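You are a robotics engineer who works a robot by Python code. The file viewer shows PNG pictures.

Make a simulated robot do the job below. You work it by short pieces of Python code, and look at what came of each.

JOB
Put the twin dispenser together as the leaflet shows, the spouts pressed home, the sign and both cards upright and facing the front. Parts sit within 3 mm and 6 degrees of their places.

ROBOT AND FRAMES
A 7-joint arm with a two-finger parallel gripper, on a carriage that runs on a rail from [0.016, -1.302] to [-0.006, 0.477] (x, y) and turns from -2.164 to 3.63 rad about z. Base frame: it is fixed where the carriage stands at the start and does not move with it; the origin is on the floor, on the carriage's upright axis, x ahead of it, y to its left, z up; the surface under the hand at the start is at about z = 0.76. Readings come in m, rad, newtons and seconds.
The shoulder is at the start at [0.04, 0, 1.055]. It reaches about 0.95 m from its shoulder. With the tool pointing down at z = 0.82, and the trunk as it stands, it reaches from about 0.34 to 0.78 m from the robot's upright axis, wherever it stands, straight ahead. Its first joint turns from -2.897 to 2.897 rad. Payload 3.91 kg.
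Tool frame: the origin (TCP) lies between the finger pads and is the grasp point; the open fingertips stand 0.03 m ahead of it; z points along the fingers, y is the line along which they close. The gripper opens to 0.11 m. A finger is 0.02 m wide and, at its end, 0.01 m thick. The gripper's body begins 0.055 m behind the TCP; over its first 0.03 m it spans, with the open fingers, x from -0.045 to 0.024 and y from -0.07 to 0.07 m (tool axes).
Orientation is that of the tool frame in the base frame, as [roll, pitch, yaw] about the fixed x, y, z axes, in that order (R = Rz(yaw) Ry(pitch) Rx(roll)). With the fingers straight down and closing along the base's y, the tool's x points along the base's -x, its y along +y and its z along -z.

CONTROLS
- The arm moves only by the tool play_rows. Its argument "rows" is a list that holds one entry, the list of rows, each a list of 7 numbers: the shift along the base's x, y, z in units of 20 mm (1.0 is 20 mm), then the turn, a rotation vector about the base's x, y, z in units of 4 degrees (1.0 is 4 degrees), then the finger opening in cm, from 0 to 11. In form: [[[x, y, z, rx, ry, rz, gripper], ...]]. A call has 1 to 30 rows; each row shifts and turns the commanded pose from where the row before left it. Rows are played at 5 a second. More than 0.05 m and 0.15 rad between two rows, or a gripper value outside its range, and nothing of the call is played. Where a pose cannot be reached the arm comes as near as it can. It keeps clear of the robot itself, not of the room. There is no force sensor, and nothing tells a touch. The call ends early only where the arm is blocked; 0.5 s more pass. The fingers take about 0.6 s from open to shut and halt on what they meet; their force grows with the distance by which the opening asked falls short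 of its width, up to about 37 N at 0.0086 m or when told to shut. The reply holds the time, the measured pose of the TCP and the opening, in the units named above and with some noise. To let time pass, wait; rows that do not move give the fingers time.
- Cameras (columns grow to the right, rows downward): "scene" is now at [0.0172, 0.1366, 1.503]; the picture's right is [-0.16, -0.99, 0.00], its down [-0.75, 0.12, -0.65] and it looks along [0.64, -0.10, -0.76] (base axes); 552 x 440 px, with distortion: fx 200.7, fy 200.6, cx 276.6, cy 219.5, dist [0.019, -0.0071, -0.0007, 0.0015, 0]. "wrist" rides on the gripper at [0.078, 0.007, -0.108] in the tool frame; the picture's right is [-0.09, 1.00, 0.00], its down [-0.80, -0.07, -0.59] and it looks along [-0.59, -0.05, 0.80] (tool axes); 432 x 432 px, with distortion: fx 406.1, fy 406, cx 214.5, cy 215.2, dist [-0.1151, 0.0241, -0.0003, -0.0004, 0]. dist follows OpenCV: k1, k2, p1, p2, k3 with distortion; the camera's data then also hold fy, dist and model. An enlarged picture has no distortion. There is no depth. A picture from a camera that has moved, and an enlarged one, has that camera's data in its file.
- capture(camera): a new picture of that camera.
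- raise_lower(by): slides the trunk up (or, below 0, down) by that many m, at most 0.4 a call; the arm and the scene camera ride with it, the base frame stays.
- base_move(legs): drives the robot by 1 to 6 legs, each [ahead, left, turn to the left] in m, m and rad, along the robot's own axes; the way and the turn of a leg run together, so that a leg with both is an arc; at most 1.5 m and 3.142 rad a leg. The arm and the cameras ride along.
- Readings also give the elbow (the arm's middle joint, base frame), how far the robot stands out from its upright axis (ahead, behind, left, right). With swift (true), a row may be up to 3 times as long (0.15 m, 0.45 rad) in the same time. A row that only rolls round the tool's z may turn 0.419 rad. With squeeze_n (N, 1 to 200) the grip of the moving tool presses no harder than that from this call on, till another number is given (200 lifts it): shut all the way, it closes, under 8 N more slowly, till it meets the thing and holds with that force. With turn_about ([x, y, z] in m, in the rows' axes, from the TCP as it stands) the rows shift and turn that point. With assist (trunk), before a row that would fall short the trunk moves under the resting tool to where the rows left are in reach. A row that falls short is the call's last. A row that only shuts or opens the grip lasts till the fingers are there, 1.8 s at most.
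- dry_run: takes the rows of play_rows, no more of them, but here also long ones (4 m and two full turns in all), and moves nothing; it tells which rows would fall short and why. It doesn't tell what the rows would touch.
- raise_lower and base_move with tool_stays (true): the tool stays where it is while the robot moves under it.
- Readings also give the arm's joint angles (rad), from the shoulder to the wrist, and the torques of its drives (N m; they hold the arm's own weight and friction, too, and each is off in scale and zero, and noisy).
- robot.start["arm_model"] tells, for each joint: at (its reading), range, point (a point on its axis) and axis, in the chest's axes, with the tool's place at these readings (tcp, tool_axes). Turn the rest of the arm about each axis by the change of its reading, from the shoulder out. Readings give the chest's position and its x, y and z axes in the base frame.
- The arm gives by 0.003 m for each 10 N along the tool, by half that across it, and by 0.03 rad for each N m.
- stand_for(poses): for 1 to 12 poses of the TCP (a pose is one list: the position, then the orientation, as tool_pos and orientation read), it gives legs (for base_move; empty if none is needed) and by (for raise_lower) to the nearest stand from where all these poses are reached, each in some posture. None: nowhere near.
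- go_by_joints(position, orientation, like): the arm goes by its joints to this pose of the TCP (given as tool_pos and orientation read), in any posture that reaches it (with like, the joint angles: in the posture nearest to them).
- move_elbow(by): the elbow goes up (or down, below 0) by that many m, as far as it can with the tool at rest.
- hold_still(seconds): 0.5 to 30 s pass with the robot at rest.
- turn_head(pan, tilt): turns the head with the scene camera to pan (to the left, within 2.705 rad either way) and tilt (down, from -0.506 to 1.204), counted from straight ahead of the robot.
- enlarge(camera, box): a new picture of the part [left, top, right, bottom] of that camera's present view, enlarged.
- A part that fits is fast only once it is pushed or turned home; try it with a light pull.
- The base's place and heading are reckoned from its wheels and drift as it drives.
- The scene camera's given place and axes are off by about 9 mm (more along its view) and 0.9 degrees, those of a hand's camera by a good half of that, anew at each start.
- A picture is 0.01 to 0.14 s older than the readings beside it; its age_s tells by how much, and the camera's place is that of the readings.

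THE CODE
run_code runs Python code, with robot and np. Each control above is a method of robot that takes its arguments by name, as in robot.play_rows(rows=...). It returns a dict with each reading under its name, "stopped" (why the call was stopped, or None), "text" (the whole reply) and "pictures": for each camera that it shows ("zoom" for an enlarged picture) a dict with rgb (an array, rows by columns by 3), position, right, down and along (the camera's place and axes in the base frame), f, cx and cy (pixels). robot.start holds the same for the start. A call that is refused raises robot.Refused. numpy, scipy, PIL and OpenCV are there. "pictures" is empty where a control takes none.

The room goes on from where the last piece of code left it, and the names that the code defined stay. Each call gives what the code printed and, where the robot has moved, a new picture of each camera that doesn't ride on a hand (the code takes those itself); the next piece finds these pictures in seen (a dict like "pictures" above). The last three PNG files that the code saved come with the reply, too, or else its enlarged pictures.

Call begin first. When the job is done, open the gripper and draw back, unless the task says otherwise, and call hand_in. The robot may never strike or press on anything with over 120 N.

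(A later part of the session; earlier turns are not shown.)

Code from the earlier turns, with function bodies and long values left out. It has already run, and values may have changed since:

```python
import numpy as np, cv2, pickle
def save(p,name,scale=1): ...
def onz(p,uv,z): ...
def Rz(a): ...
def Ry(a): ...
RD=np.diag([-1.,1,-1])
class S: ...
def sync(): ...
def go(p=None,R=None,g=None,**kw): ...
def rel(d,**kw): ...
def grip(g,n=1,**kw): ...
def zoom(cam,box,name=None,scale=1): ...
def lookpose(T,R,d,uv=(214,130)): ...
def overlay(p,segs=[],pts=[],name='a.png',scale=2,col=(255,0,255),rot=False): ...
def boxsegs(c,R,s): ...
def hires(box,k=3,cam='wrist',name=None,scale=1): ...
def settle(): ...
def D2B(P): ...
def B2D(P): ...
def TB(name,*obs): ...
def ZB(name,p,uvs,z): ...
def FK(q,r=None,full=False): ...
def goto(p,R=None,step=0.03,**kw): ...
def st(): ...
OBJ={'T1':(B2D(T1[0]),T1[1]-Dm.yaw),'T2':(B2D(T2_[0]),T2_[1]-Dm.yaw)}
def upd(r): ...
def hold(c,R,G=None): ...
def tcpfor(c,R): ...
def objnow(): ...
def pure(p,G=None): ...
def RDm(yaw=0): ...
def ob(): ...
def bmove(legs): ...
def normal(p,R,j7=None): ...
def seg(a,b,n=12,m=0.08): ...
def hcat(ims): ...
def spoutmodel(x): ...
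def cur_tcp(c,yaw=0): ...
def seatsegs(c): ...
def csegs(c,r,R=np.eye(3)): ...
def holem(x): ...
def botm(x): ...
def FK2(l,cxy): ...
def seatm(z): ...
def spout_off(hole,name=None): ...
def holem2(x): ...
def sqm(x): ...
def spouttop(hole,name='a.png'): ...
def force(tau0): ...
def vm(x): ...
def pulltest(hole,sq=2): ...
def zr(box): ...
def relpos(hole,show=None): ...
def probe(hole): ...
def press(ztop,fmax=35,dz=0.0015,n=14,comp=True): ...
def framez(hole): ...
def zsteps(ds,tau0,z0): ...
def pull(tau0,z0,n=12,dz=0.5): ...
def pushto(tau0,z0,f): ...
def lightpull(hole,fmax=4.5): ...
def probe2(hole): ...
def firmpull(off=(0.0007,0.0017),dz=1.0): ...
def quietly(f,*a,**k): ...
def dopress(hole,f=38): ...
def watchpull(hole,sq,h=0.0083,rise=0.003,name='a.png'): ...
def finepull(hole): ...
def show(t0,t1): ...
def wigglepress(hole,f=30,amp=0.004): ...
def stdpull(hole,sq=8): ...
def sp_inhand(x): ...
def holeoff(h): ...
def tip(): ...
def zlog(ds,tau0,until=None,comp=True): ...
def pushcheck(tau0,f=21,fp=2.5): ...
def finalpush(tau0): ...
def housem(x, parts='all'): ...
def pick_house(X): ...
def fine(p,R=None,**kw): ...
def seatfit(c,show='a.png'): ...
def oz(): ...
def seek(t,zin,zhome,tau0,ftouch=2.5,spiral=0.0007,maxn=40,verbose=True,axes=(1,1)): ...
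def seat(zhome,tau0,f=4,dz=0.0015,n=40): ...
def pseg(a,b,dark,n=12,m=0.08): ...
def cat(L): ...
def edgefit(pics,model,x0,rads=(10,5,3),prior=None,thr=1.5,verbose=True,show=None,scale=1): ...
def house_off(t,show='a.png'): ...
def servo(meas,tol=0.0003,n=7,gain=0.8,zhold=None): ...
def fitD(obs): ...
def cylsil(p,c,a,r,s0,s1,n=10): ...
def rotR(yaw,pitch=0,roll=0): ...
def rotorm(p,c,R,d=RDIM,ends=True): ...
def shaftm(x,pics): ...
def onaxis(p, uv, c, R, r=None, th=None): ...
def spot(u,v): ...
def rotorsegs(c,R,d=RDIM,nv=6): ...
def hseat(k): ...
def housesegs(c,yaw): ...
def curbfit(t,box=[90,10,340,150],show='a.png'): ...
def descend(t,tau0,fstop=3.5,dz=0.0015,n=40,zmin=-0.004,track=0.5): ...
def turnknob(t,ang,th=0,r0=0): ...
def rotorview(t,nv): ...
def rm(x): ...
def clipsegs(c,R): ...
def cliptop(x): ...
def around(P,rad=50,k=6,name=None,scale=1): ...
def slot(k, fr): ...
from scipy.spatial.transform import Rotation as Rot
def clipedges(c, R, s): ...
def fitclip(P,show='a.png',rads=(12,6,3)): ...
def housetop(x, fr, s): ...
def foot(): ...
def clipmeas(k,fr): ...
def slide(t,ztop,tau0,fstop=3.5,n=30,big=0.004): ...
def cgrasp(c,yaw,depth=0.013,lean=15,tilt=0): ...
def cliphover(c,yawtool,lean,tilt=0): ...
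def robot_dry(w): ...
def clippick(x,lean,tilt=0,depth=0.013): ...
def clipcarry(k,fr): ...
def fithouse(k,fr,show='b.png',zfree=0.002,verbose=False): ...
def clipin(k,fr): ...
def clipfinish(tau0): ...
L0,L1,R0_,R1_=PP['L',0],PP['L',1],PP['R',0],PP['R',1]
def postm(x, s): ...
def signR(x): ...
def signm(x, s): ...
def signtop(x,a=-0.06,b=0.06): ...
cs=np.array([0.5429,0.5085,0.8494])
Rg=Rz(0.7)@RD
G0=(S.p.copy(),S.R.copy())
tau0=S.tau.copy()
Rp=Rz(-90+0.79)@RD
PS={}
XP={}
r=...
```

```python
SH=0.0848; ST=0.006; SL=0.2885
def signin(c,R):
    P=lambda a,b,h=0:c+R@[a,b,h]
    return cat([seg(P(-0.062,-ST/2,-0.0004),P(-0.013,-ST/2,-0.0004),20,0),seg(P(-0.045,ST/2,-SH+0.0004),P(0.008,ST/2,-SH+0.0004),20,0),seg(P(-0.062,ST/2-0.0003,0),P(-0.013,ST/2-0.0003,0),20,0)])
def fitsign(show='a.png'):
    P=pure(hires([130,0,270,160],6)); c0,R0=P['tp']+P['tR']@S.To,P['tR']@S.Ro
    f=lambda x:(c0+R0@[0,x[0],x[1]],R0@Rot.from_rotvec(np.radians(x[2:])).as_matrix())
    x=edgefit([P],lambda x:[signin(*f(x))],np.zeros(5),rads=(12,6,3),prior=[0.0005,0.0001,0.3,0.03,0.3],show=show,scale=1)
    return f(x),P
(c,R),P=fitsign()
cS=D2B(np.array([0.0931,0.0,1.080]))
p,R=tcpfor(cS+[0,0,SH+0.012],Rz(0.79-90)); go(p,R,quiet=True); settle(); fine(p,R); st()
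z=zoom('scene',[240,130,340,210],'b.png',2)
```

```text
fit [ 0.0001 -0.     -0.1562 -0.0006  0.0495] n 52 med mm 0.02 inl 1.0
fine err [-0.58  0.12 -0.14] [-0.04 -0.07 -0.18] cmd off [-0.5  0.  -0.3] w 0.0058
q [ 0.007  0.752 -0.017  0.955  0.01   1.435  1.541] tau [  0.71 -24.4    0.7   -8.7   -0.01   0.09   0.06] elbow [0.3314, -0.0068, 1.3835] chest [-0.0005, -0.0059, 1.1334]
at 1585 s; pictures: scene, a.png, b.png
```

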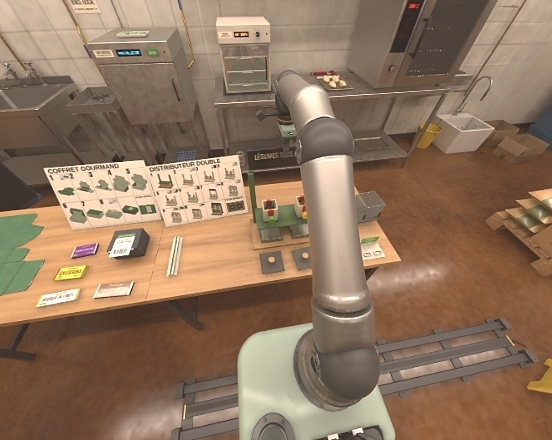

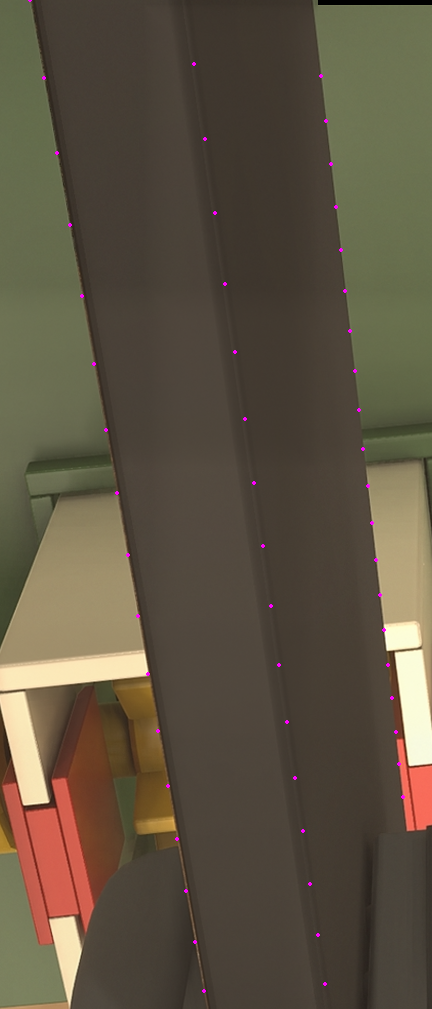

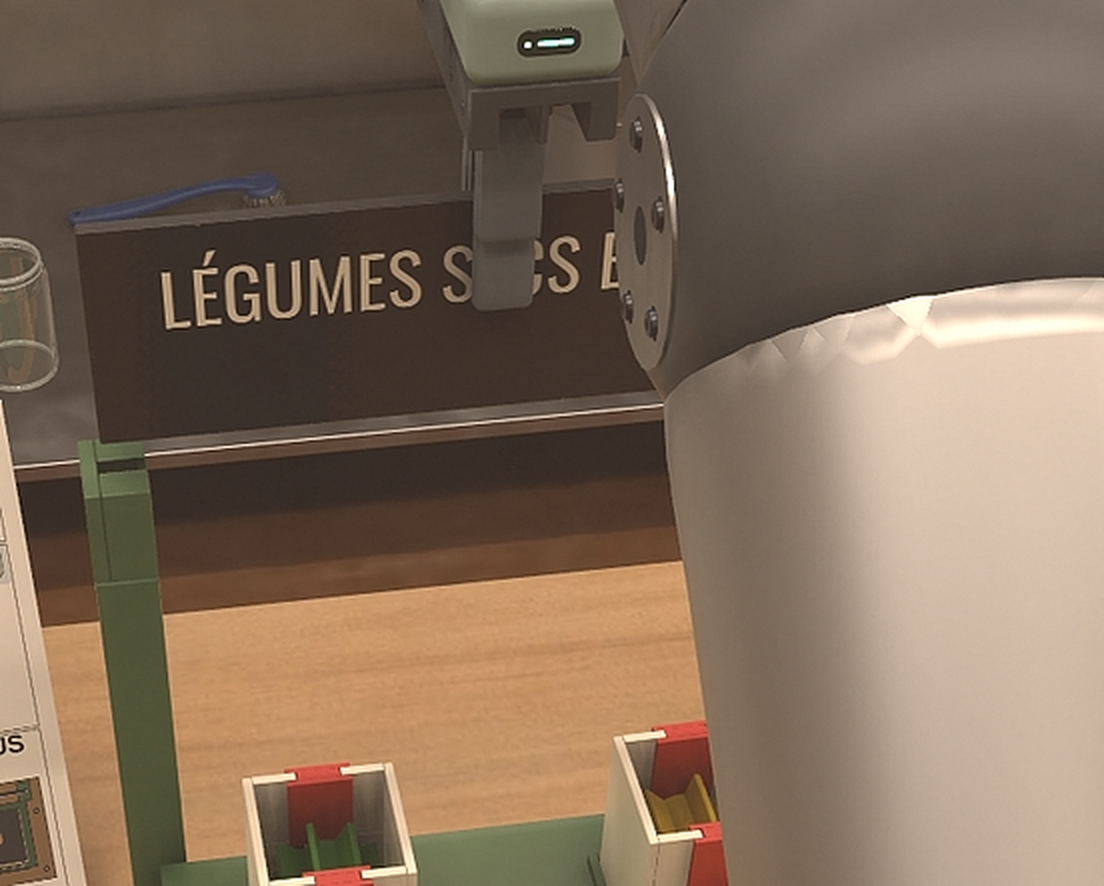

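```python
hold(c,R_:=fitsign(None)[0][1],(S.p,S.R)) if False else None
(c,R),P=fitsign(None); hold(c,R,(P['tp'],P['tR']))
def wrench(tau0):
    p,R,J=FK(S.q,S.r,True); A=np.array([np.r_[np.cross(a,p-o),a] for o,a in J])
    W=np.diag([1,1,1,1,3,3,3.]); lam=np.diag([0.01,0.01,0.01,0.3,0.3,0.3])
    return np.linalg.lstsq(np.vstack([W@A,lam]),np.r_[W@-(S.tau-tau0),np.zeros(6)],rcond=None)[0]
Rt=Rz(0.79-90)
def signerr():
    c,R=objnow(); b=c-R[:,2]*SH; a=np.degrees(Rot.from_matrix(Rt@R.T).as_rotvec()); return cS-b,a
def signstep(dz,off=(0,0,0),g=0.6):
    e,a=signerr(); e=e[:2]+np.array(off[:2]); ay=a[2]+off[2]
    go(S.cp+np.r_[np.clip(e*g,-0.0006,0.0006)*(np.abs(e)>0.0002),dz],Rz(np.clip(ay*g,-0.15,0.15)*(abs(ay)>0.06))@S.cR,quiet=True)
def signlog(tau0):
    e,a=signerr(); w=wrench(tau0); print('off',np.round(-e*1000,1),'rot',np.round(-a,2),'F',np.round(w[:3],1),'M',np.round(w[3:],2)); return -e[2],w
for i in range(4): signstep(-0.002)
tau0=S.tau.copy()
for i in range(16):
    h,w=signlog(tau0)
    if w[2]>3 or abs(w[3])>0.35 or h<-0.005: break
    signstep(-0.0007)
z=zoom('scene',[240,150,290,190],'b.png',2)
```

```text
fit [ 0.0001 -0.     -0.155  -0.0006  0.0401] n 52 med mm 0.019 inl 1.0
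in hand [-0.2 -0.1 -7.8]
off [ 0.9 -0.   3.5] rot [-0.05 -0.02 -0.04] F [0. 0. 0.] M [0. 0. 0.]
off [-1.  -0.1  2.4] rot [-0.05  0.08 -0.05] F [-1.6  0.1 -0.9] M [-0.05 -0.44 -0.04]
off [ 0.4 -0.   2.6] rot [-0.05 -0.01 -0.05] F [-4.   0.4 -1.1] M [-0.13 -0.93 -0.04]
off [0.4 1.1 2.7] rot [-0.06 -0.02 -0.05] F [-4.1 -0.1 -0.9] M [ 0.06 -0.89 -0.  ]
off [-0.1 -0.1  1.8] rot [-0.05 -0.01 -0.05] F [-5.2  0.5 -1.4] M [-0.16 -1.23 -0.07]
off [-0.1 -0.1  1.9] rot [-0.05 -0.02 -0.05] F [-2.8  0.4  0.2] M [-0.11 -0.61 -0.06]
off [-0.6 -0.5  0.4] rot [-0.02 -0.13 -0.15] F [-0.1  0.6  0.5] M [-0.18 -0.27 -0.12]
off [-0.2 -0.9  0.1] rot [-0.12  0.08 -0.22] F [-1.4  0.6  0.2] M [-0.09 -0.24 -0.12]
off [ 0.2  0.3 -1.5] rot [-0.32  0.07  0.21] F [-1.3 -0.5  0.3] M [-0.06 -0.22 -0.04]
off [ 0.2 -0.3 -0.4] rot [-0.22 -0.02  0.09] F [-0.9  0.7 -0.3] M [-0.21 -0.24 -0.1 ]
off [ 0.2  1.8 -1.8] rot [ 0.21 -0.02  0.18] F [-0.6  0.1 -0.1] M [-0.01 -0.15 -0.09]
off [-0.4 -0.2 -3. ] rot [0.15 0.08 0.11] F [ 0.9  1.3 -0.1] M [-0.16  0.08 -0.14]
off [-0.  -0.3 -4.3] rot [ 0.14 -0.02  0.11] F [-4.7  0.5 -0.7] M [-0.04 -1.06 -0.09]
off [-0.  -0.3 -4.2] rot [ 0.14 -0.03  0.11] F [-3.4 -0.1  0.3] M [ 0.16 -0.72 -0.03]
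off [ 0.4  1.1 -5.3] rot [ 0.07 -0.03 -0.27] F [-3.6  0.2 -0.4] M [-0.1  -0.75 -0.01]
at 1593 s; pictures: scene, b.png
```

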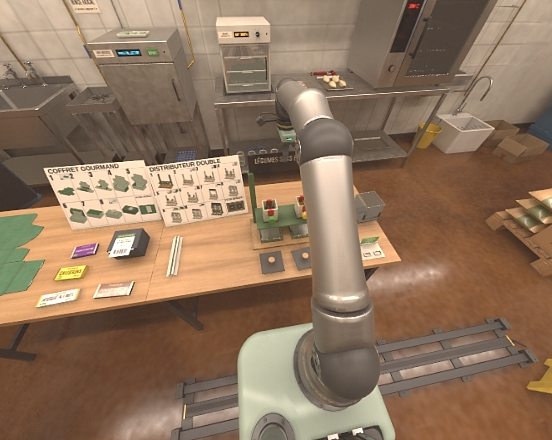

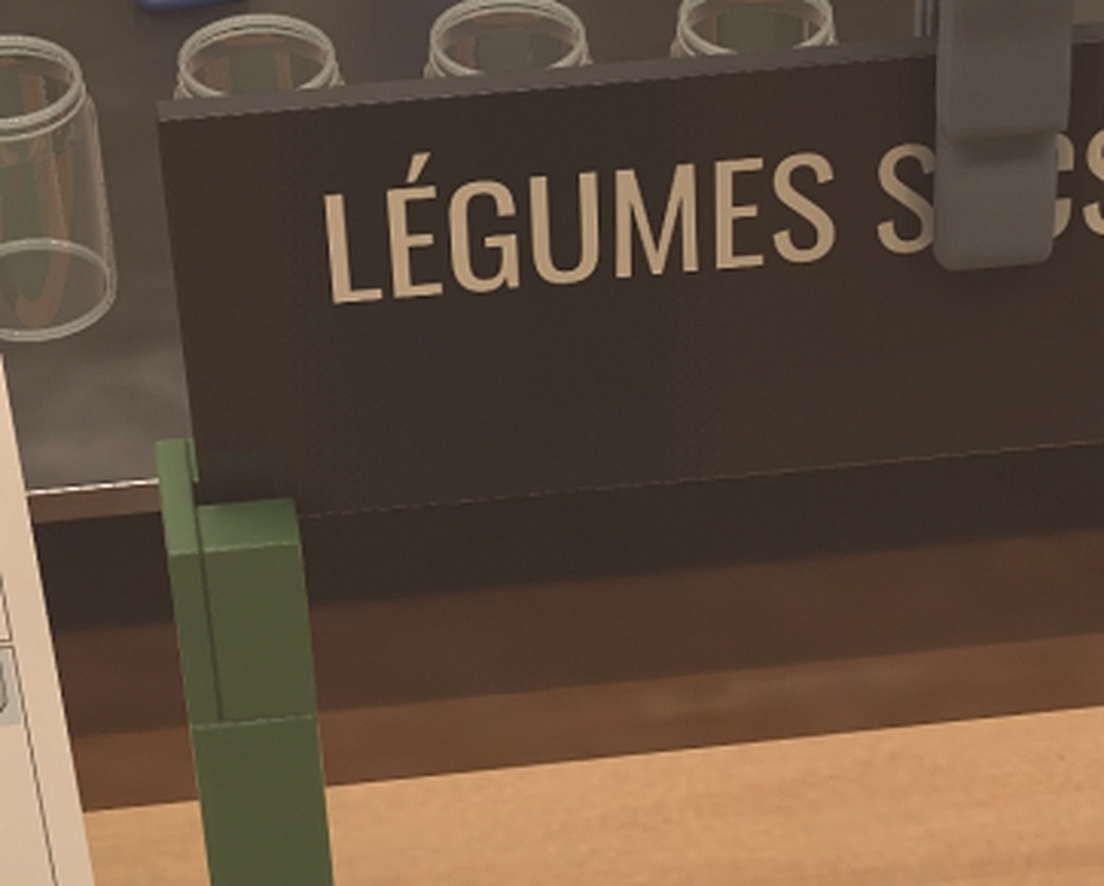

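```python
for i in range(30):
    signstep(-0.003 if h>-0.024 else -0.001,off=(0,-0.0002,0),g=0.4)
    h,w=signlog(tau0)
    if w[2]>3.5 or abs(w[3])>0.45 or h<-0.042: break
z=zoom('scene',[240,150,290,190],'b.png',1.5)
```

```text
off [ 0.6  0.4 -8.5] rot [ 0.17 -0.13 -0.29] F [-2.1  0.1 -0. ] M [-0.01 -0.38  0.03]
off [ -0.7  -0.2 -11.8] rot [ 0.07 -0.02 -0.28] F [-3.2  0.7 -0.6] M [-0.26 -0.91  0.04]
off [ -0.5   0.7 -14.9] rot [ 0.14 -0.02  0.08] F [-0.9  0.2  0.1] M [-0.01 -0.35 -0.12]
off [  0.4  -0.7 -16.4] rot [ 0.15  0.08 -0.09] F [-4.1  2.7  0.2] M [-0.17 -0.61 -0.24]
off [  0.4   0.  -20.7] rot [ 0.22 -0.03  0.16] F [-1.   2.8  0.7] M [-0.02 -0.09 -0.08]
off [  0.    0.2 -23.8] rot [ 0.15 -0.03  0.18] F [-4.4  2.6  0.2] M [ 0.12 -1.03 -0.04]
off [  0.2   0.2 -26.3] rot [ 0.14 -0.13  0.18] F [-1.3  2.5  1.8] M [ 0.18 -0.3  -0.04]
off [ -0.    0.2 -28.1] rot [ 0.14 -0.03  0.18] F [-1.7  3.1  1. ] M [-0.07 -0.36 -0.1 ]
off [ -0.1   0.2 -28.7] rot [ 0.14 -0.03  0.17] F [-1.5  2.9  1.2] M [-0.02 -0.38 -0.08]
off [ -0.2  -0.5 -29.4] rot [ 0.05 -0.02  0.18] F [-4.2  1.4 -0.2] M [ 0.01 -0.99 -0.11]
off [  0.3  -0.8 -29.4] rot [ 0.07 -0.12 -0.2 ] F [ 1.4  2.6 -0. ] M [-0.1   0.14  0.06]
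off [  0.3  -0.8 -29.3] rot [ 0.08 -0.13 -0.3 ] F [-4.7  1.  -0.4] M [ 0.13 -1.11  0.1 ]
off [ -0.2   0.1 -32.9] rot [0.15 0.07 0.06] F [-4.3  0.4 -0.1] M [ 0.05 -0.97  0.02]
off [ -0.2   0.3 -32.9] rot [ 0.08  0.07 -0.01] F [-1.4  0.5  0.8] M [-0.04 -0.28 -0.01]
off [  0.2   0.3 -33.6] rot [ 0.08 -0.02 -0.01] F [-5.4  0.2 -1. ] M [ 0.01 -1.29 -0.  ]
off [  0.1  -0.8 -34.6] rot [ 0.08  0.07 -0.  ] F [0.2 2.6 0.3] M [-0.3   0.07 -0.11]
off [ -0.1  -0.8 -35.4] rot [ 0.07 -0.03 -0.01] F [-0.5  3.1  0.9] M [-0.21 -0.11 -0.09]
off [  0.3  -0.9 -36. ] rot [ 0.07 -0.13 -0.01] F [-2.   2.7  0.4] M [ 0.07 -0.54 -0.02]
off [  0.1   0.1 -37.8] rot [ 0.07 -0.02 -0.02] F [-2.8  1.4  0.2] M [-0.12 -0.63 -0.02]
off [  0.5   0.2 -38.4] rot [ 0.08 -0.13 -0.02] F [-2.5  1.4  0. ] M [-0.48 -0.7  -0.11]
at 1603 s; pictures: scene, b.png
```

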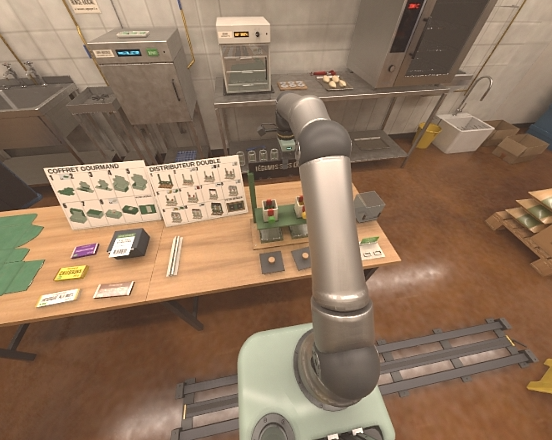

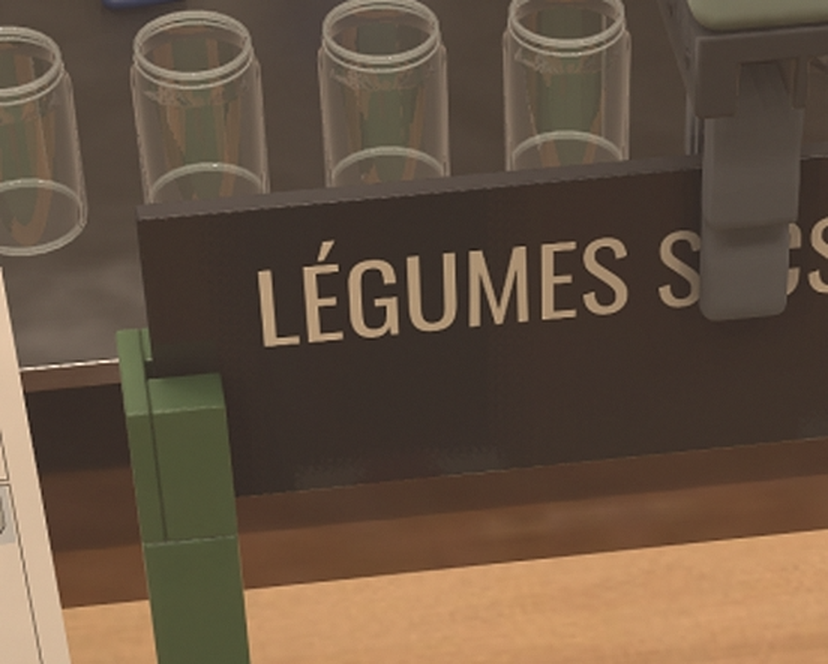

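```python
print([np.round(B2D(onz(L0,np.array([(128,27)],float),z)[0])*1000,1).tolist() for z in (1.035,1.04,1.045)])
for i in range(8):
    signstep(-0.0008,off=(0,-0.0002,0),g=0.3)
    h,w=signlog(tau0)
    if w[2]>3.0 or h<-0.045: break
```

```text
[[78.1, 128.1, 1035.5], [76.7, 128.5, 1040.5], [75.4, 129.0, 1045.5]]
off [ -0.1   0.2 -38.9] rot [ 0.08 -0.03 -0.02] F [0.2 0.3 3.2] M [ 0.1  0.  -0. ]
at 1603 s; pictures: scene
```

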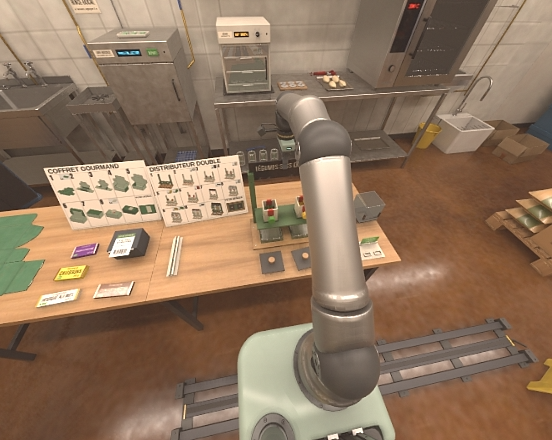

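```python
grip(0.03); rel([0,0,0.03],quiet=True); rel([0,0,0.035],quiet=True); rel([-0.06,0,0.02],quiet=True); grip(0.10)
go([0.56,-0.01,1.2],RD,quiet=True)
R=Ry(-30)@RD; ims=[]; SG={}
for k,s in(('L',1),('R',-1)):
    T=D2B(np.array([0.085,s*0.135,1.075])); p0=lookpose(T,R,0.27,(214,100)); print(p0,robot_dry([(p0,R)]))
    go(p0,R,quiet=True); settle(); SG[k]=pure(around(T,(60,85),5))
    cs_=D2B(np.array([0.0931,0,1.0402+SH/2]))
    ims.append(overlay(SG[k],boxsegs(cs_,Rz(0.79),[ST,SL,SH]),name=None,scale=1))
hcat(ims).save('a.png'); st()
```

```text
grip 0.0305
grip 0.1005
every row is in reach
[0.5926 0.1226 1.1912] every row is in reach
every row is in reach
[ 0.5963 -0.1474  1.1912] every row is in reach
q [ 0.52   0.272  0.258  1.745  0.119  0.635 -0.36 ] tau [ -0.04 -16.02   1.34  -8.18   0.06  -0.49   0.14] elbow [0.1676, -0.0663, 1.491] chest [-0.0006, -0.006, 1.1332]
at 1615 s; pictures: scene, a.png
```

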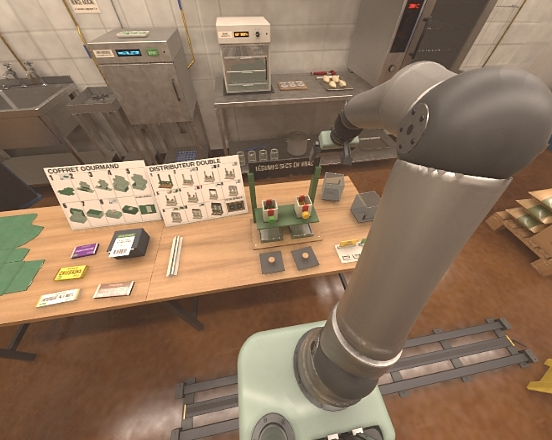

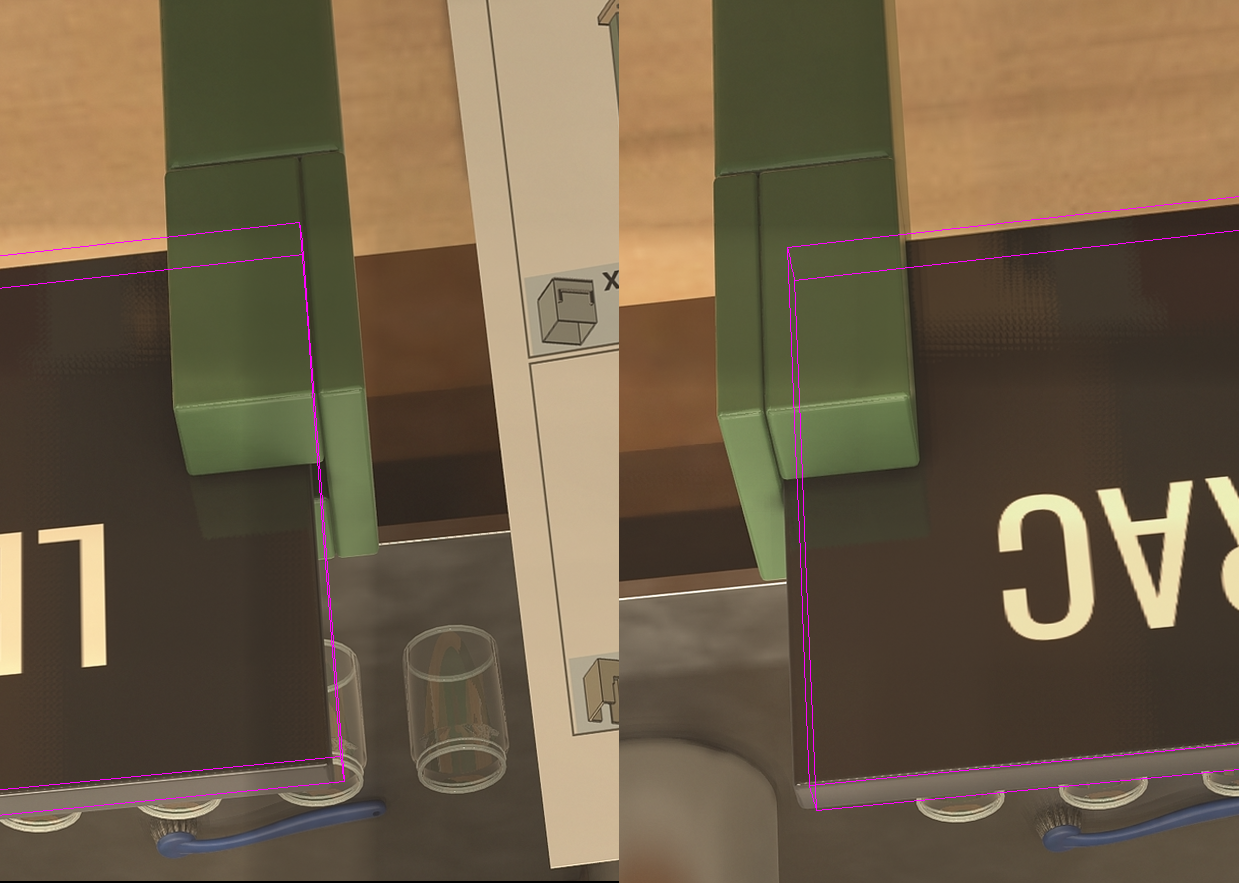

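```python
ims=[]; SG2={}
go([0.55,-0.05,1.2],Ry(-30)@RD,quiet=True)
for k,s in(('R',-1),('L',1)):
    R=Rz(s*35)@Ry(-40)@RD
    T=D2B(np.array([0.088,s*0.128,1.042])); p0=lookpose(T,R,0.27,(214,90)); print(p0,robot_dry([(p0,R)]))
    go(p0,R,quiet=True); settle(); SG2[k]=pure(around(T,(35,35),6)); st()
    ims.append(overlay(SG2[k],[(D2B(np.array([0.0901,s*0.10,1.0402])),D2B(np.array([0.0901,s*0.128,1.0402])))],[D2B(np.array([0.0767,s*0.1283,1.0402])),D2B(np.array([0.0894,s*0.1283,1.0402]))],name=None,scale=1.6))
hcat(ims).save('a.png')
```

```text
every row is in reach
[ 0.6021 -0.0821  1.1466] every row is in reach
q [-0.012  0.281 -0.017  1.923 -0.874  0.496  1.306] tau [  0.34 -16.18   0.51  -7.68  -0.31  -0.17   0.05] elbow [0.1769, -0.0028, 1.4868] chest [-0.0006, -0.0059, 1.1335]
every row is in reach
[0.598  0.0562 1.1466] every row is in reach
q [ 0.935  0.51   1.145  1.939 -0.264  0.367 -0.382] tau [  0.24 -13.1    5.34  -7.06   0.09  -0.64   0.12] elbow [0.1878, -0.1437, 1.4561] chest [-0.0006, -0.0059, 1.1335]
at 1622 s; pictures: scene, a.png
```

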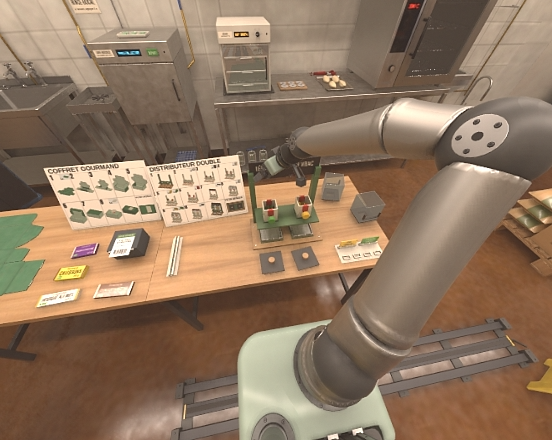

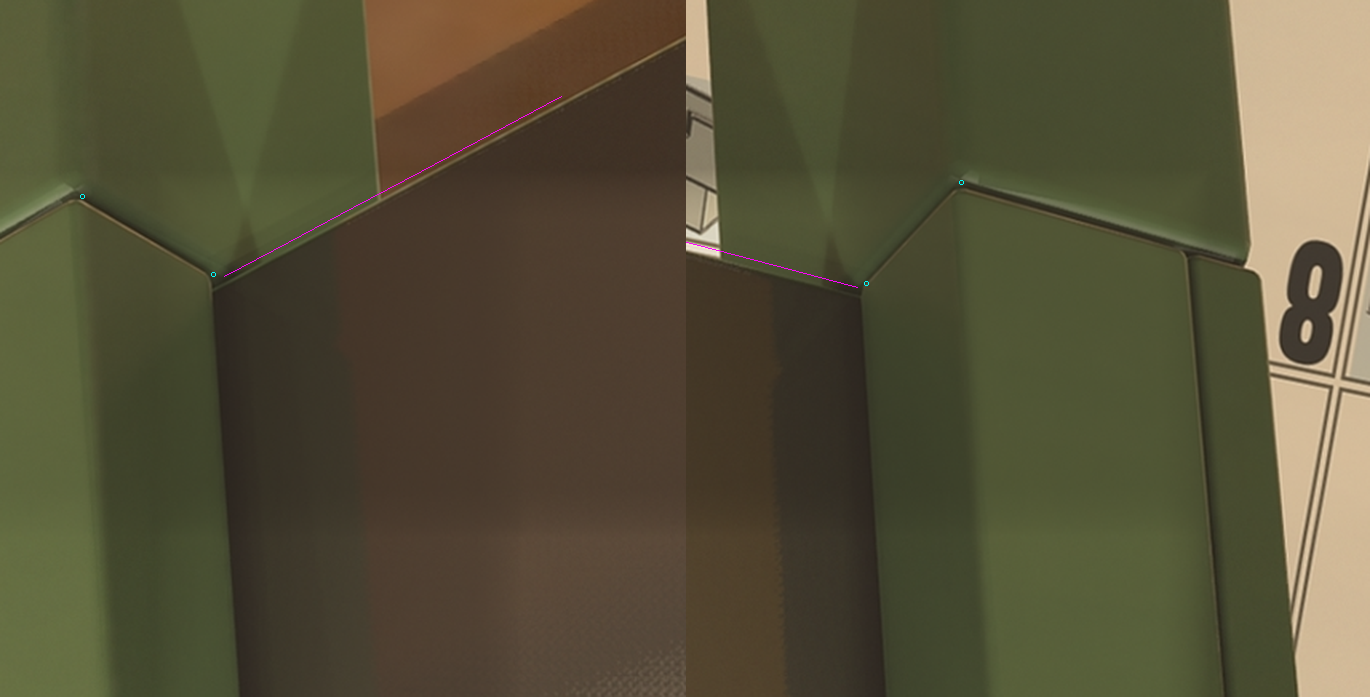

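```python
go([0.52,0.02,1.2],Ry(-15)@RD,quiet=True); normal(np.array([0.50,-0.02,1.2]),RD)
bmove([[0,-0.25,0]]); grip(0.11,squeeze_n=200)
HP=[]
for T,R,d in (([0.648,-0.445,0.84],RD,0.33),([0.648,-0.445,0.83],Ry(-25)@RD,0.36),([0.82,-0.32,0.84],Ry(-15)@RD,0.36),([0.82,-0.32,0.84],Rz(-35)@Ry(-20)@RD,0.36)):
    p0=lookpose(T,R,d,(214,120)); r=robot_dry([(p0,R)]); print(p0)
    if 'every' not in r: continue
    if T[0]>0.8 and R[1,0]!=0: print('skip side view'); continue
    go(p0,R,quiet=True); settle(); HP.append(pure(hires([90,0,340,260],3.5)))
for p,n in zip(HP,'abc'): save(p,n+'.png')
st()
```

```text
byj [-0.4  0.6  0.7] [-0.05 -0.   -0.2 ]
q [ 0.075  0.194  0.047  1.742 -0.01   1.206 -0.017] tau [  0.68 -13.94   0.9   -7.98  -0.11  -0.01   0.14] elbow [0.1483, -0.0136, 1.4982] chest [-0.0005, -0.0058, 1.1332]
None [0.0016, -0.2601, 0.008] [0.0039, -0.2553, 1.1322] [0.0039, -0.2558, 1.1322] [ 0.0034 -0.2555] [ 0.5036 -0.2662  1.2008]
grip 0.1102
every row is in reach
[ 0.5962 -0.4408  1.0348]
every row is in reach
[ 0.4963 -0.4398  1.0047]
every row is in reach
[ 0.701  -0.3148  1.0384]
every row is in reach
[ 0.7117 -0.2378  1.0272]
skip side view
q [ 0.07   0.728 -0.061  1.393  0.098  0.763 -0.166] tau [  0.33 -23.84   0.08  -7.48   0.04  -0.29   0.09] elbow [0.3235, -0.2748, 1.3909] chest [0.0026, -0.2562, 1.1334]
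at 1637 s; pictures: scene, a.png, b.png, c.png
```

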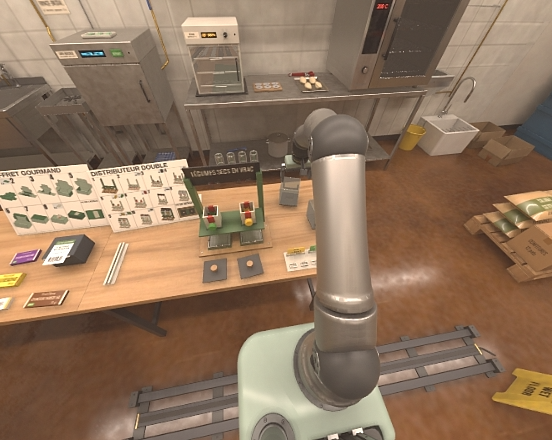

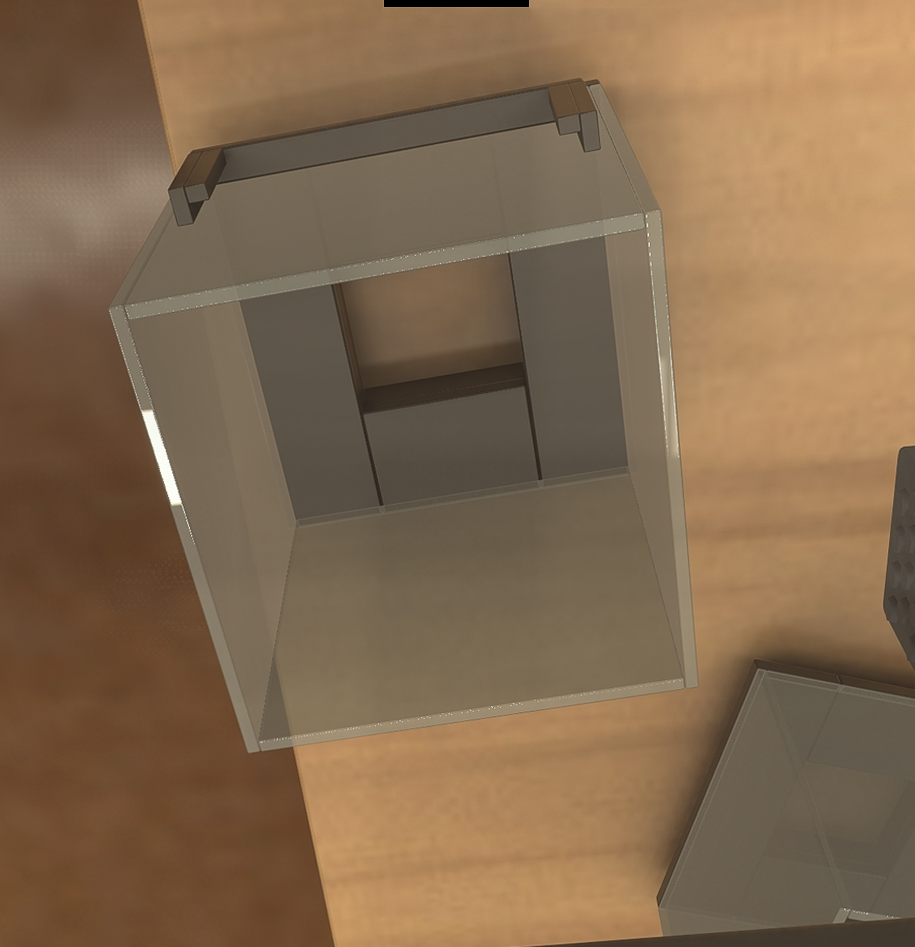

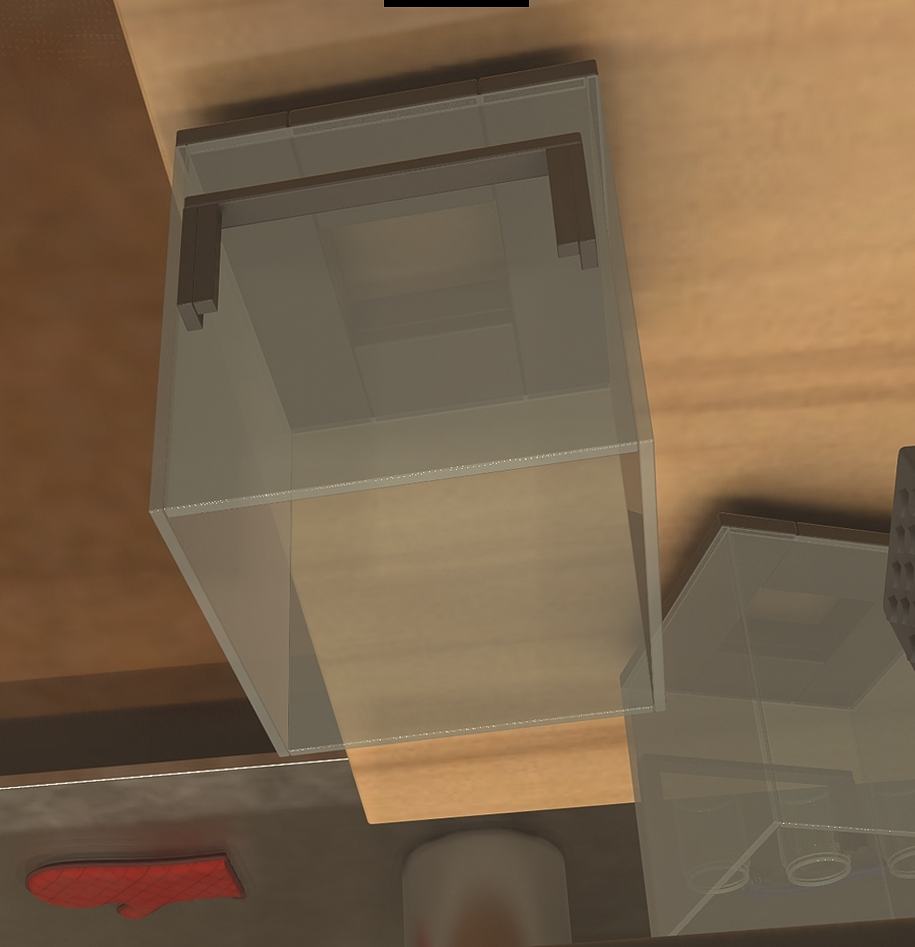

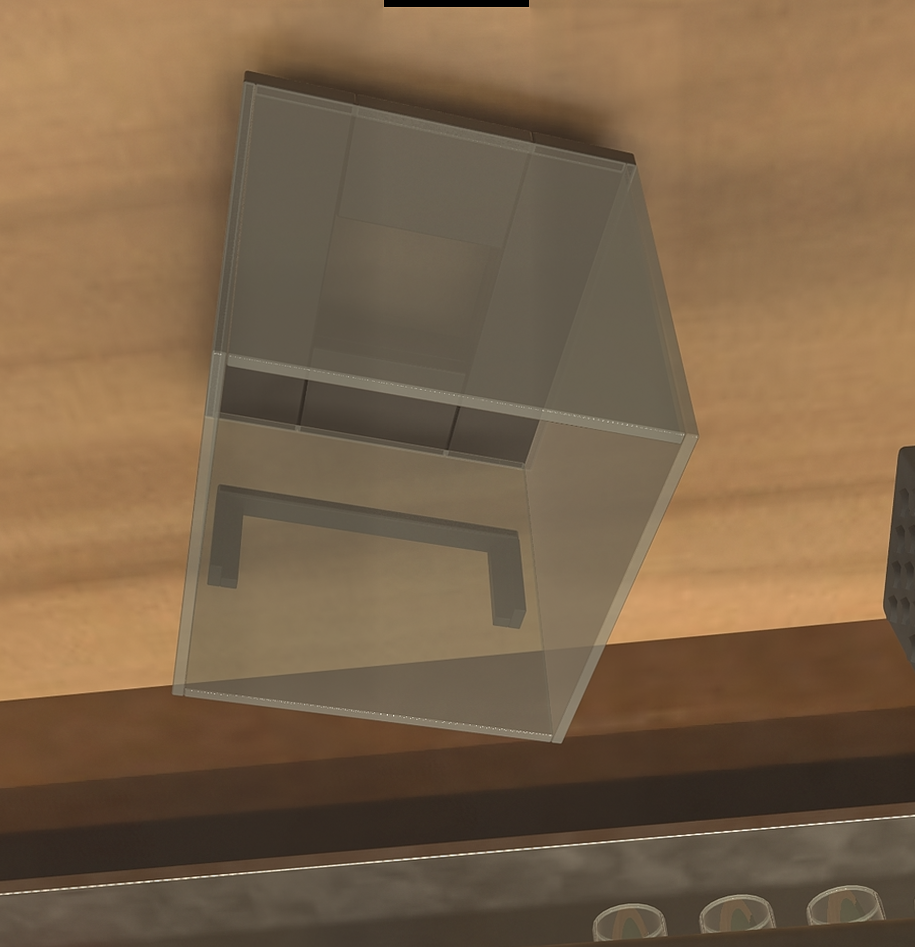

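```python
A,B,C=HP
h1=TB('top near R',(A,(110,309)),(B,(149,512))); h2=TB('top near L',(A,(661,210)),(B,(654,439)))
h3=TB('top far L',(A,(697,686)),(B,(664,710))); h4=TB('top far R',(A,(247,752)),(B,(279,756)))
print([round(np.linalg.norm(a-b)*1000,1) for a,b in((h1,h2),(h2,h3),(h3,h4),(h4,h1))])
TB('base near L bottom',(A,(598,80)),(B,(596,60))); TB('hole far R top',(A,(364,413)),(B,(358,345))); TB('hole far L top',(A,(527,386)),(B,(513,322)))
TB('hole far R bot',(A,(365,390)),(B,(355,300))); TB('hole far L bot',(A,(522,363)),(B,(507,279)))
TB('holder R outer front',(A,(168,189)),(B,(178,305))); TB('holder R rear',(A,(177,226)),(B,(187,331))); TB('holder R lip inner front',(A,(203,183)),(B,(213,299)));TB('holder R lip inner rear',(A,(208,197)),(B,(218,310)))
TB('holder L outer front',(A,(596,110)),(B,(596,238))); TB('holder L rear',(A,(601,149)),(B,(598,267))); TB('holder L lip inner front',(A,(557,118)),(B,(557,244)))
TB('holder floor R',(A,(226,150)),(B,(221,206))); TB('holder floor L',(A,(549,92)),(B,(546,150)))
H1c=ZB('hop1 top',C,[(213,352),(699,435),(561,743),(173,693)],np.mean([h1[2],h2[2],h3[2],h4[2]]))
print(H1c.mean(0),np.degrees(np.arctan2(*(H1c[3]+H1c[2]-H1c[0]-H1c[1])[1::-1])))
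m=(h1+h2+h3+h4)/4; print(m,np.degrees(np.arctan2(*(h3+h4-h1-h2)[1::-1])))
```

```text
top near R [ 598.3 -495.2  890. ] [[0.1, -0.0], [-0.1, 0.0]]
top near L [ 591.  -397.1  889.3] [[1.3, -0.2], [-1.2, 0.0]]
top far L [ 688.9 -390.   889.9] [[1.4, -0.1], [-1.2, 0.0]]
top far R [ 696.  -487.9  890.2] [[1.7, -0.2], [-1.4, 0.2]]
[np.float64(98.4), np.float64(98.2), np.float64(98.2), np.float64(97.9)]
base near L bottom [ 591.2 -397.2  776. ] [[1.1, -0.1], [-1.2, 0.1]]
hole far R top [ 665.3 -461.9  780.6] [[2.4, -0.2], [-2.4, 0.3]]
hole far L top [ 662.1 -418.8  780.7] [[0.1, -0.0], [-0.1, 0.0]]
hole far R bot [ 665.9 -462.5  762.7] [[2.1, -0.2], [-2.0, 0.2]]
hole far L bot [ 661.8 -419.3  764.6] [[-0.0, 0.0], [0.0, -0.0]]
holder R outer front [ 590.2 -489.9  842.8] [[1.3, -0.1], [-1.3, 0.2]]
holder R rear [ 597.5 -489.7  842.6] [[0.9, -0.0], [-0.9, 0.1]]
holder R lip inner front [ 589.9 -482.6  842.4] [[1.9, -0.1], [-1.8, 0.2]]
holder R lip inner rear [ 592.5 -482.1  842.8] [[1.7, -0.1], [-1.6, 0.2]]
holder L outer front [ 583.9 -403.6  842. ] [[1.3, -0.2], [-1.3, 0.1]]
holder L rear [ 591.1 -403.   842.1] [[0.6, -0.1], [-0.6, 0.0]]
holder L lip inner front [ 584.7 -411.3  841.8] [[1.0, -0.1], [-0.9, 0.1]]
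holder floor R [ 590.1 -481.6  814. ] [[0.4, -0.0], [-0.4, 0.1]]
holder floor L [ 585.7 -411.1  812. ] [[0.3, -0.0], [-0.3, 0.0]]
hop1 top [[758.6, -353.2], [788.6, -259.3], [883.2, -289.8], [852.2, -383.5]]
[ 0.8207 -0.3215  0.8898] -17.855340547134556
[ 0.6436 -0.4426  0.8898] 4.225040090940605
at 1637 s; pictures: none, as the robot has not moved
```

```python
go([0.55,-0.30,1.10],RD,quiet=True); normal(np.array([0.54,-0.25,1.11]),RD)
RH=Rz(0.79)@RD
def housefull(x):
    R=Rz(x[3]); c=np.array(x[:3]); P=lambda a,b,h=0:c+R@[a,b,h]; o=0.0299; i=0.0260; w=0.0093; L=[]
    for g in(1,-1):
        L+=[seg(P(-o,g*o),P(o,g*o)),seg(P(-i,g*i),P(i,g*i))]
        for k in(1,-1): L+=[seg(P(k*o,g*0.014),P(k*o,g*i),5,0.15),seg(P(k*i,g*0.014),P(k*i,g*i),5,0.15),seg(P(k*i,g*w),P(k*o,g*w),2,0.35)]
    return cat(L)
HT={}; HPIC={}
for k in 'RL':
    hc=D2B(np.r_[OBJ['H'+k+'top'][:2],0.9619]); xsx=[]
    go([0.57,hc[1],1.11],RH,quiet=True)
    for dz in(0.145,0.135,0.125):
        go(hc+[0,0,dz],RH,quiet=True); settle(); P=pure(around(hc,70,5))
        xsx.append(edgefit([P],lambda x:[housefull(x)],np.r_[hc,0.79] if not xsx else xsx[-1],rads=(25,15,8,4,2),prior=[0.003,0.003,0.0002,1],show={'L':'a.png','R':'b.png'}[k]))
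    HT[k]=np.mean(xsx,0); HPIC[k]=P; print(k,HT[k],hc); go([0.57,hc[1],1.11],RH,quiet=True)
st()
```

```text
byj [0.5 0.5 0.7] [-0.25 -0.1   0.16]
q [-0.014  0.367 -0.012  1.763  0.     1.011  0.009] tau [  0.71 -16.53   0.42  -7.82   0.07   0.08   0.07] elbow [0.2137, -0.2523, 1.4731] chest [0.0019, -0.2561, 1.1329]
fit [ 0.6119 -0.0896  0.9615  1.2594] n 94 med mm 0.028 inl 1.0
fit [ 0.6119 -0.0894  0.9615  1.2806] n 93 med mm 0.029 inl 1.0
fit [ 0.6118 -0.0893  0.9617  1.2987] n 89 med mm 0.03 inl 1.0
R [ 0.6119 -0.0894  0.9616  1.2796] [ 0.6105 -0.0897  0.9614]
fit [0.6089 0.0607 0.9611 0.3018] n 90 med mm 0.029 inl 1.0
fit [0.6089 0.0605 0.9613 0.3987] n 90 med mm 0.031 inl 1.0
fit [0.6094 0.0594 0.9617 0.2576] n 87 med mm 0.031 inl 1.0
L [0.6091 0.0602 0.9614 0.3194] [0.6095 0.0611 0.9614]
q [-0.487  0.665  0.073  1.274 -0.047  1.203  0.56 ] tau [  0.56 -22.75   1.18  -8.23   0.07   0.13   0.04] elbow [0.2745, -0.1263, 1.4082] chest [0.0022, -0.2559, 1.1328]
at 1652 s; pictures: scene, b.png, a.png
```

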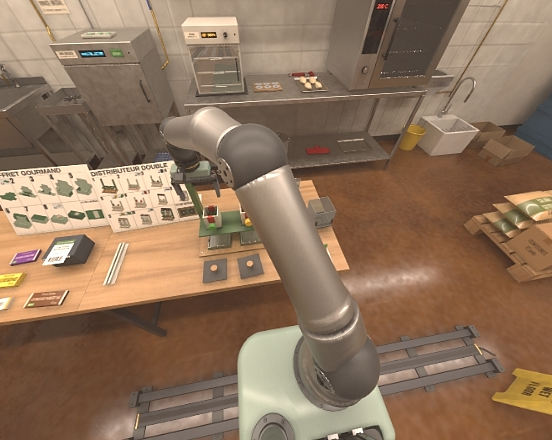

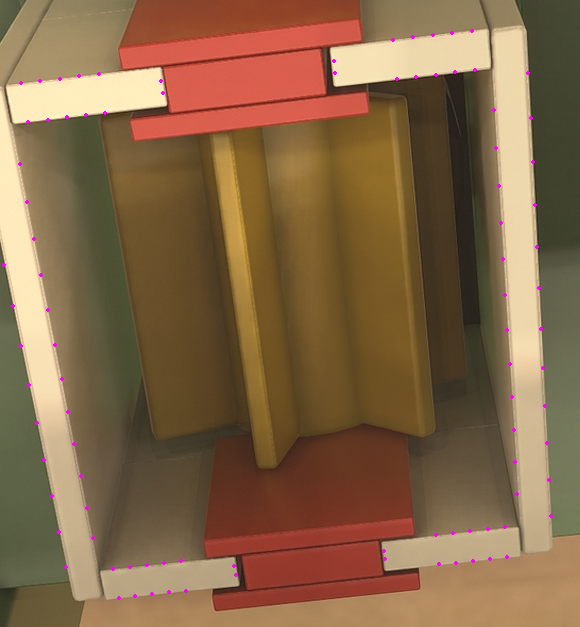

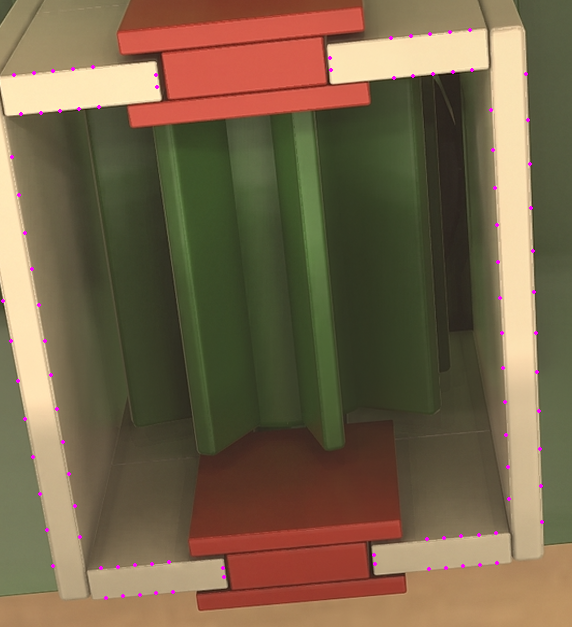

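```python
HW=0.0982; HH=0.1302; HN=0.0162; HOLE=0.0216
def hoprim(x,parts='fsr'):
    R=Rz(x[3]); c=np.array(x[:3]); P=lambda a,b,h=0:c+R@[a,b,h]; o=HW/2; L=[]
    if 'f' in parts: L+=[seg(P(-o,-o),P(-o,o),16)]
    if 'r' in parts: L+=[seg(P(o,-o),P(o,o),16)]
    for g in(1,-1):
        if 's' in parts: L+=[seg(P(-o,g*o),P(o if 'r' in parts else -0.01,g*o),16)]
    return cat(L)
def hopfit(c,yaw,parts='fsr',rads=(15,6,2.5),zs=0.001,show='a.png'):
    P=pure(hires([0,0,432,262],3))
    return edgefit([P],lambda x:[hoprim(x,parts)],np.r_[c,yaw],rads=rads,prior=[0.002,0.002,zs,1],show=show,scale=1),P
go([0.55,-0.1,1.11],RD,quiet=True); go([0.58,-0.42,1.08],quiet=True)
c=np.array([0.6436,-0.4426,0.8898]); Rg=Rz(4.2)@RD
go(c+[-0.01,0,0.10],Rg,quiet=True); settle()
x,P=hopfit(c,4.2,rads=(8,4,2))
```

```text
fit [ 0.6443 -0.4436  0.8892  4.4204] n 64 med mm 0.042 inl 0.95
at 1658 s; pictures: scene, a.png
```

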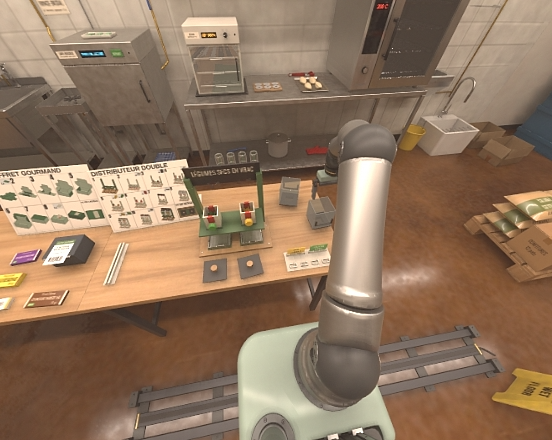

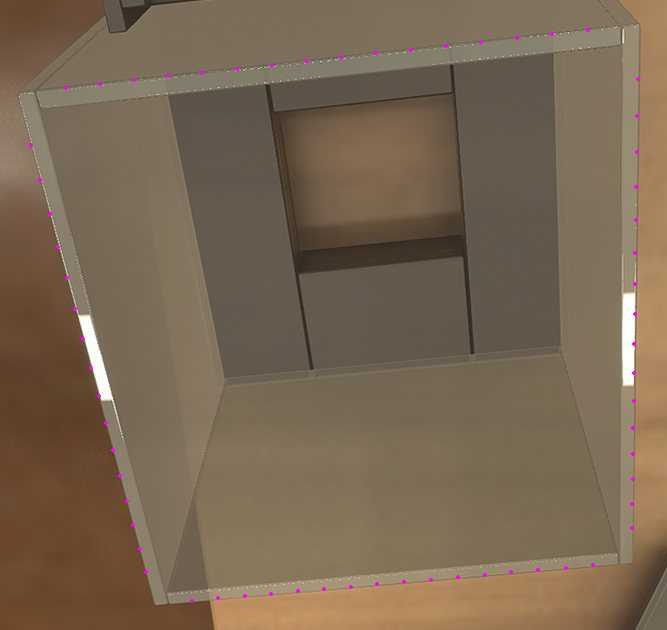

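```python
ch=np.r_[x[:2],0.8895]; yh=x[3]; Rg=Rz(yh)@RD
go(ch+[0,0,0.045],Rg,quiet=True); settle(); tau0=S.tau.copy()
for z in(0.028,0.018,0.008): go(ch+[0,0,z],Rg,quiet=True); print(np.round(force(tau0),1))
goto(ch-[0,0,0.005],Rg,step=0.01); G0=(S.p.copy(),S.R.copy())
P0=pure(hires([0,0,432,262],3)); tau0=S.tau.copy()
grip(0.102); grip(0.0,squeeze_n=20); settle(); print(S.w,force(tau0))
P1=pure(hires([0,0,432,262],3,name='a.png'))
```

```text
[-0.1  0.1 -0.1]
[-0.   0.3  0.2]
[-0.1 -0.3 -0.5]
fine err [ 0.31 -0.03 -0.15] [ 0.13  0.04 -0.13] cmd off [ 0.3  0.3 -0.3] w 0.1102
grip 0.1019
grip 0.0999
0.0999 [ 0.0625  0.4467 -0.3782]
at 1666 s; pictures: scene, a.png
```

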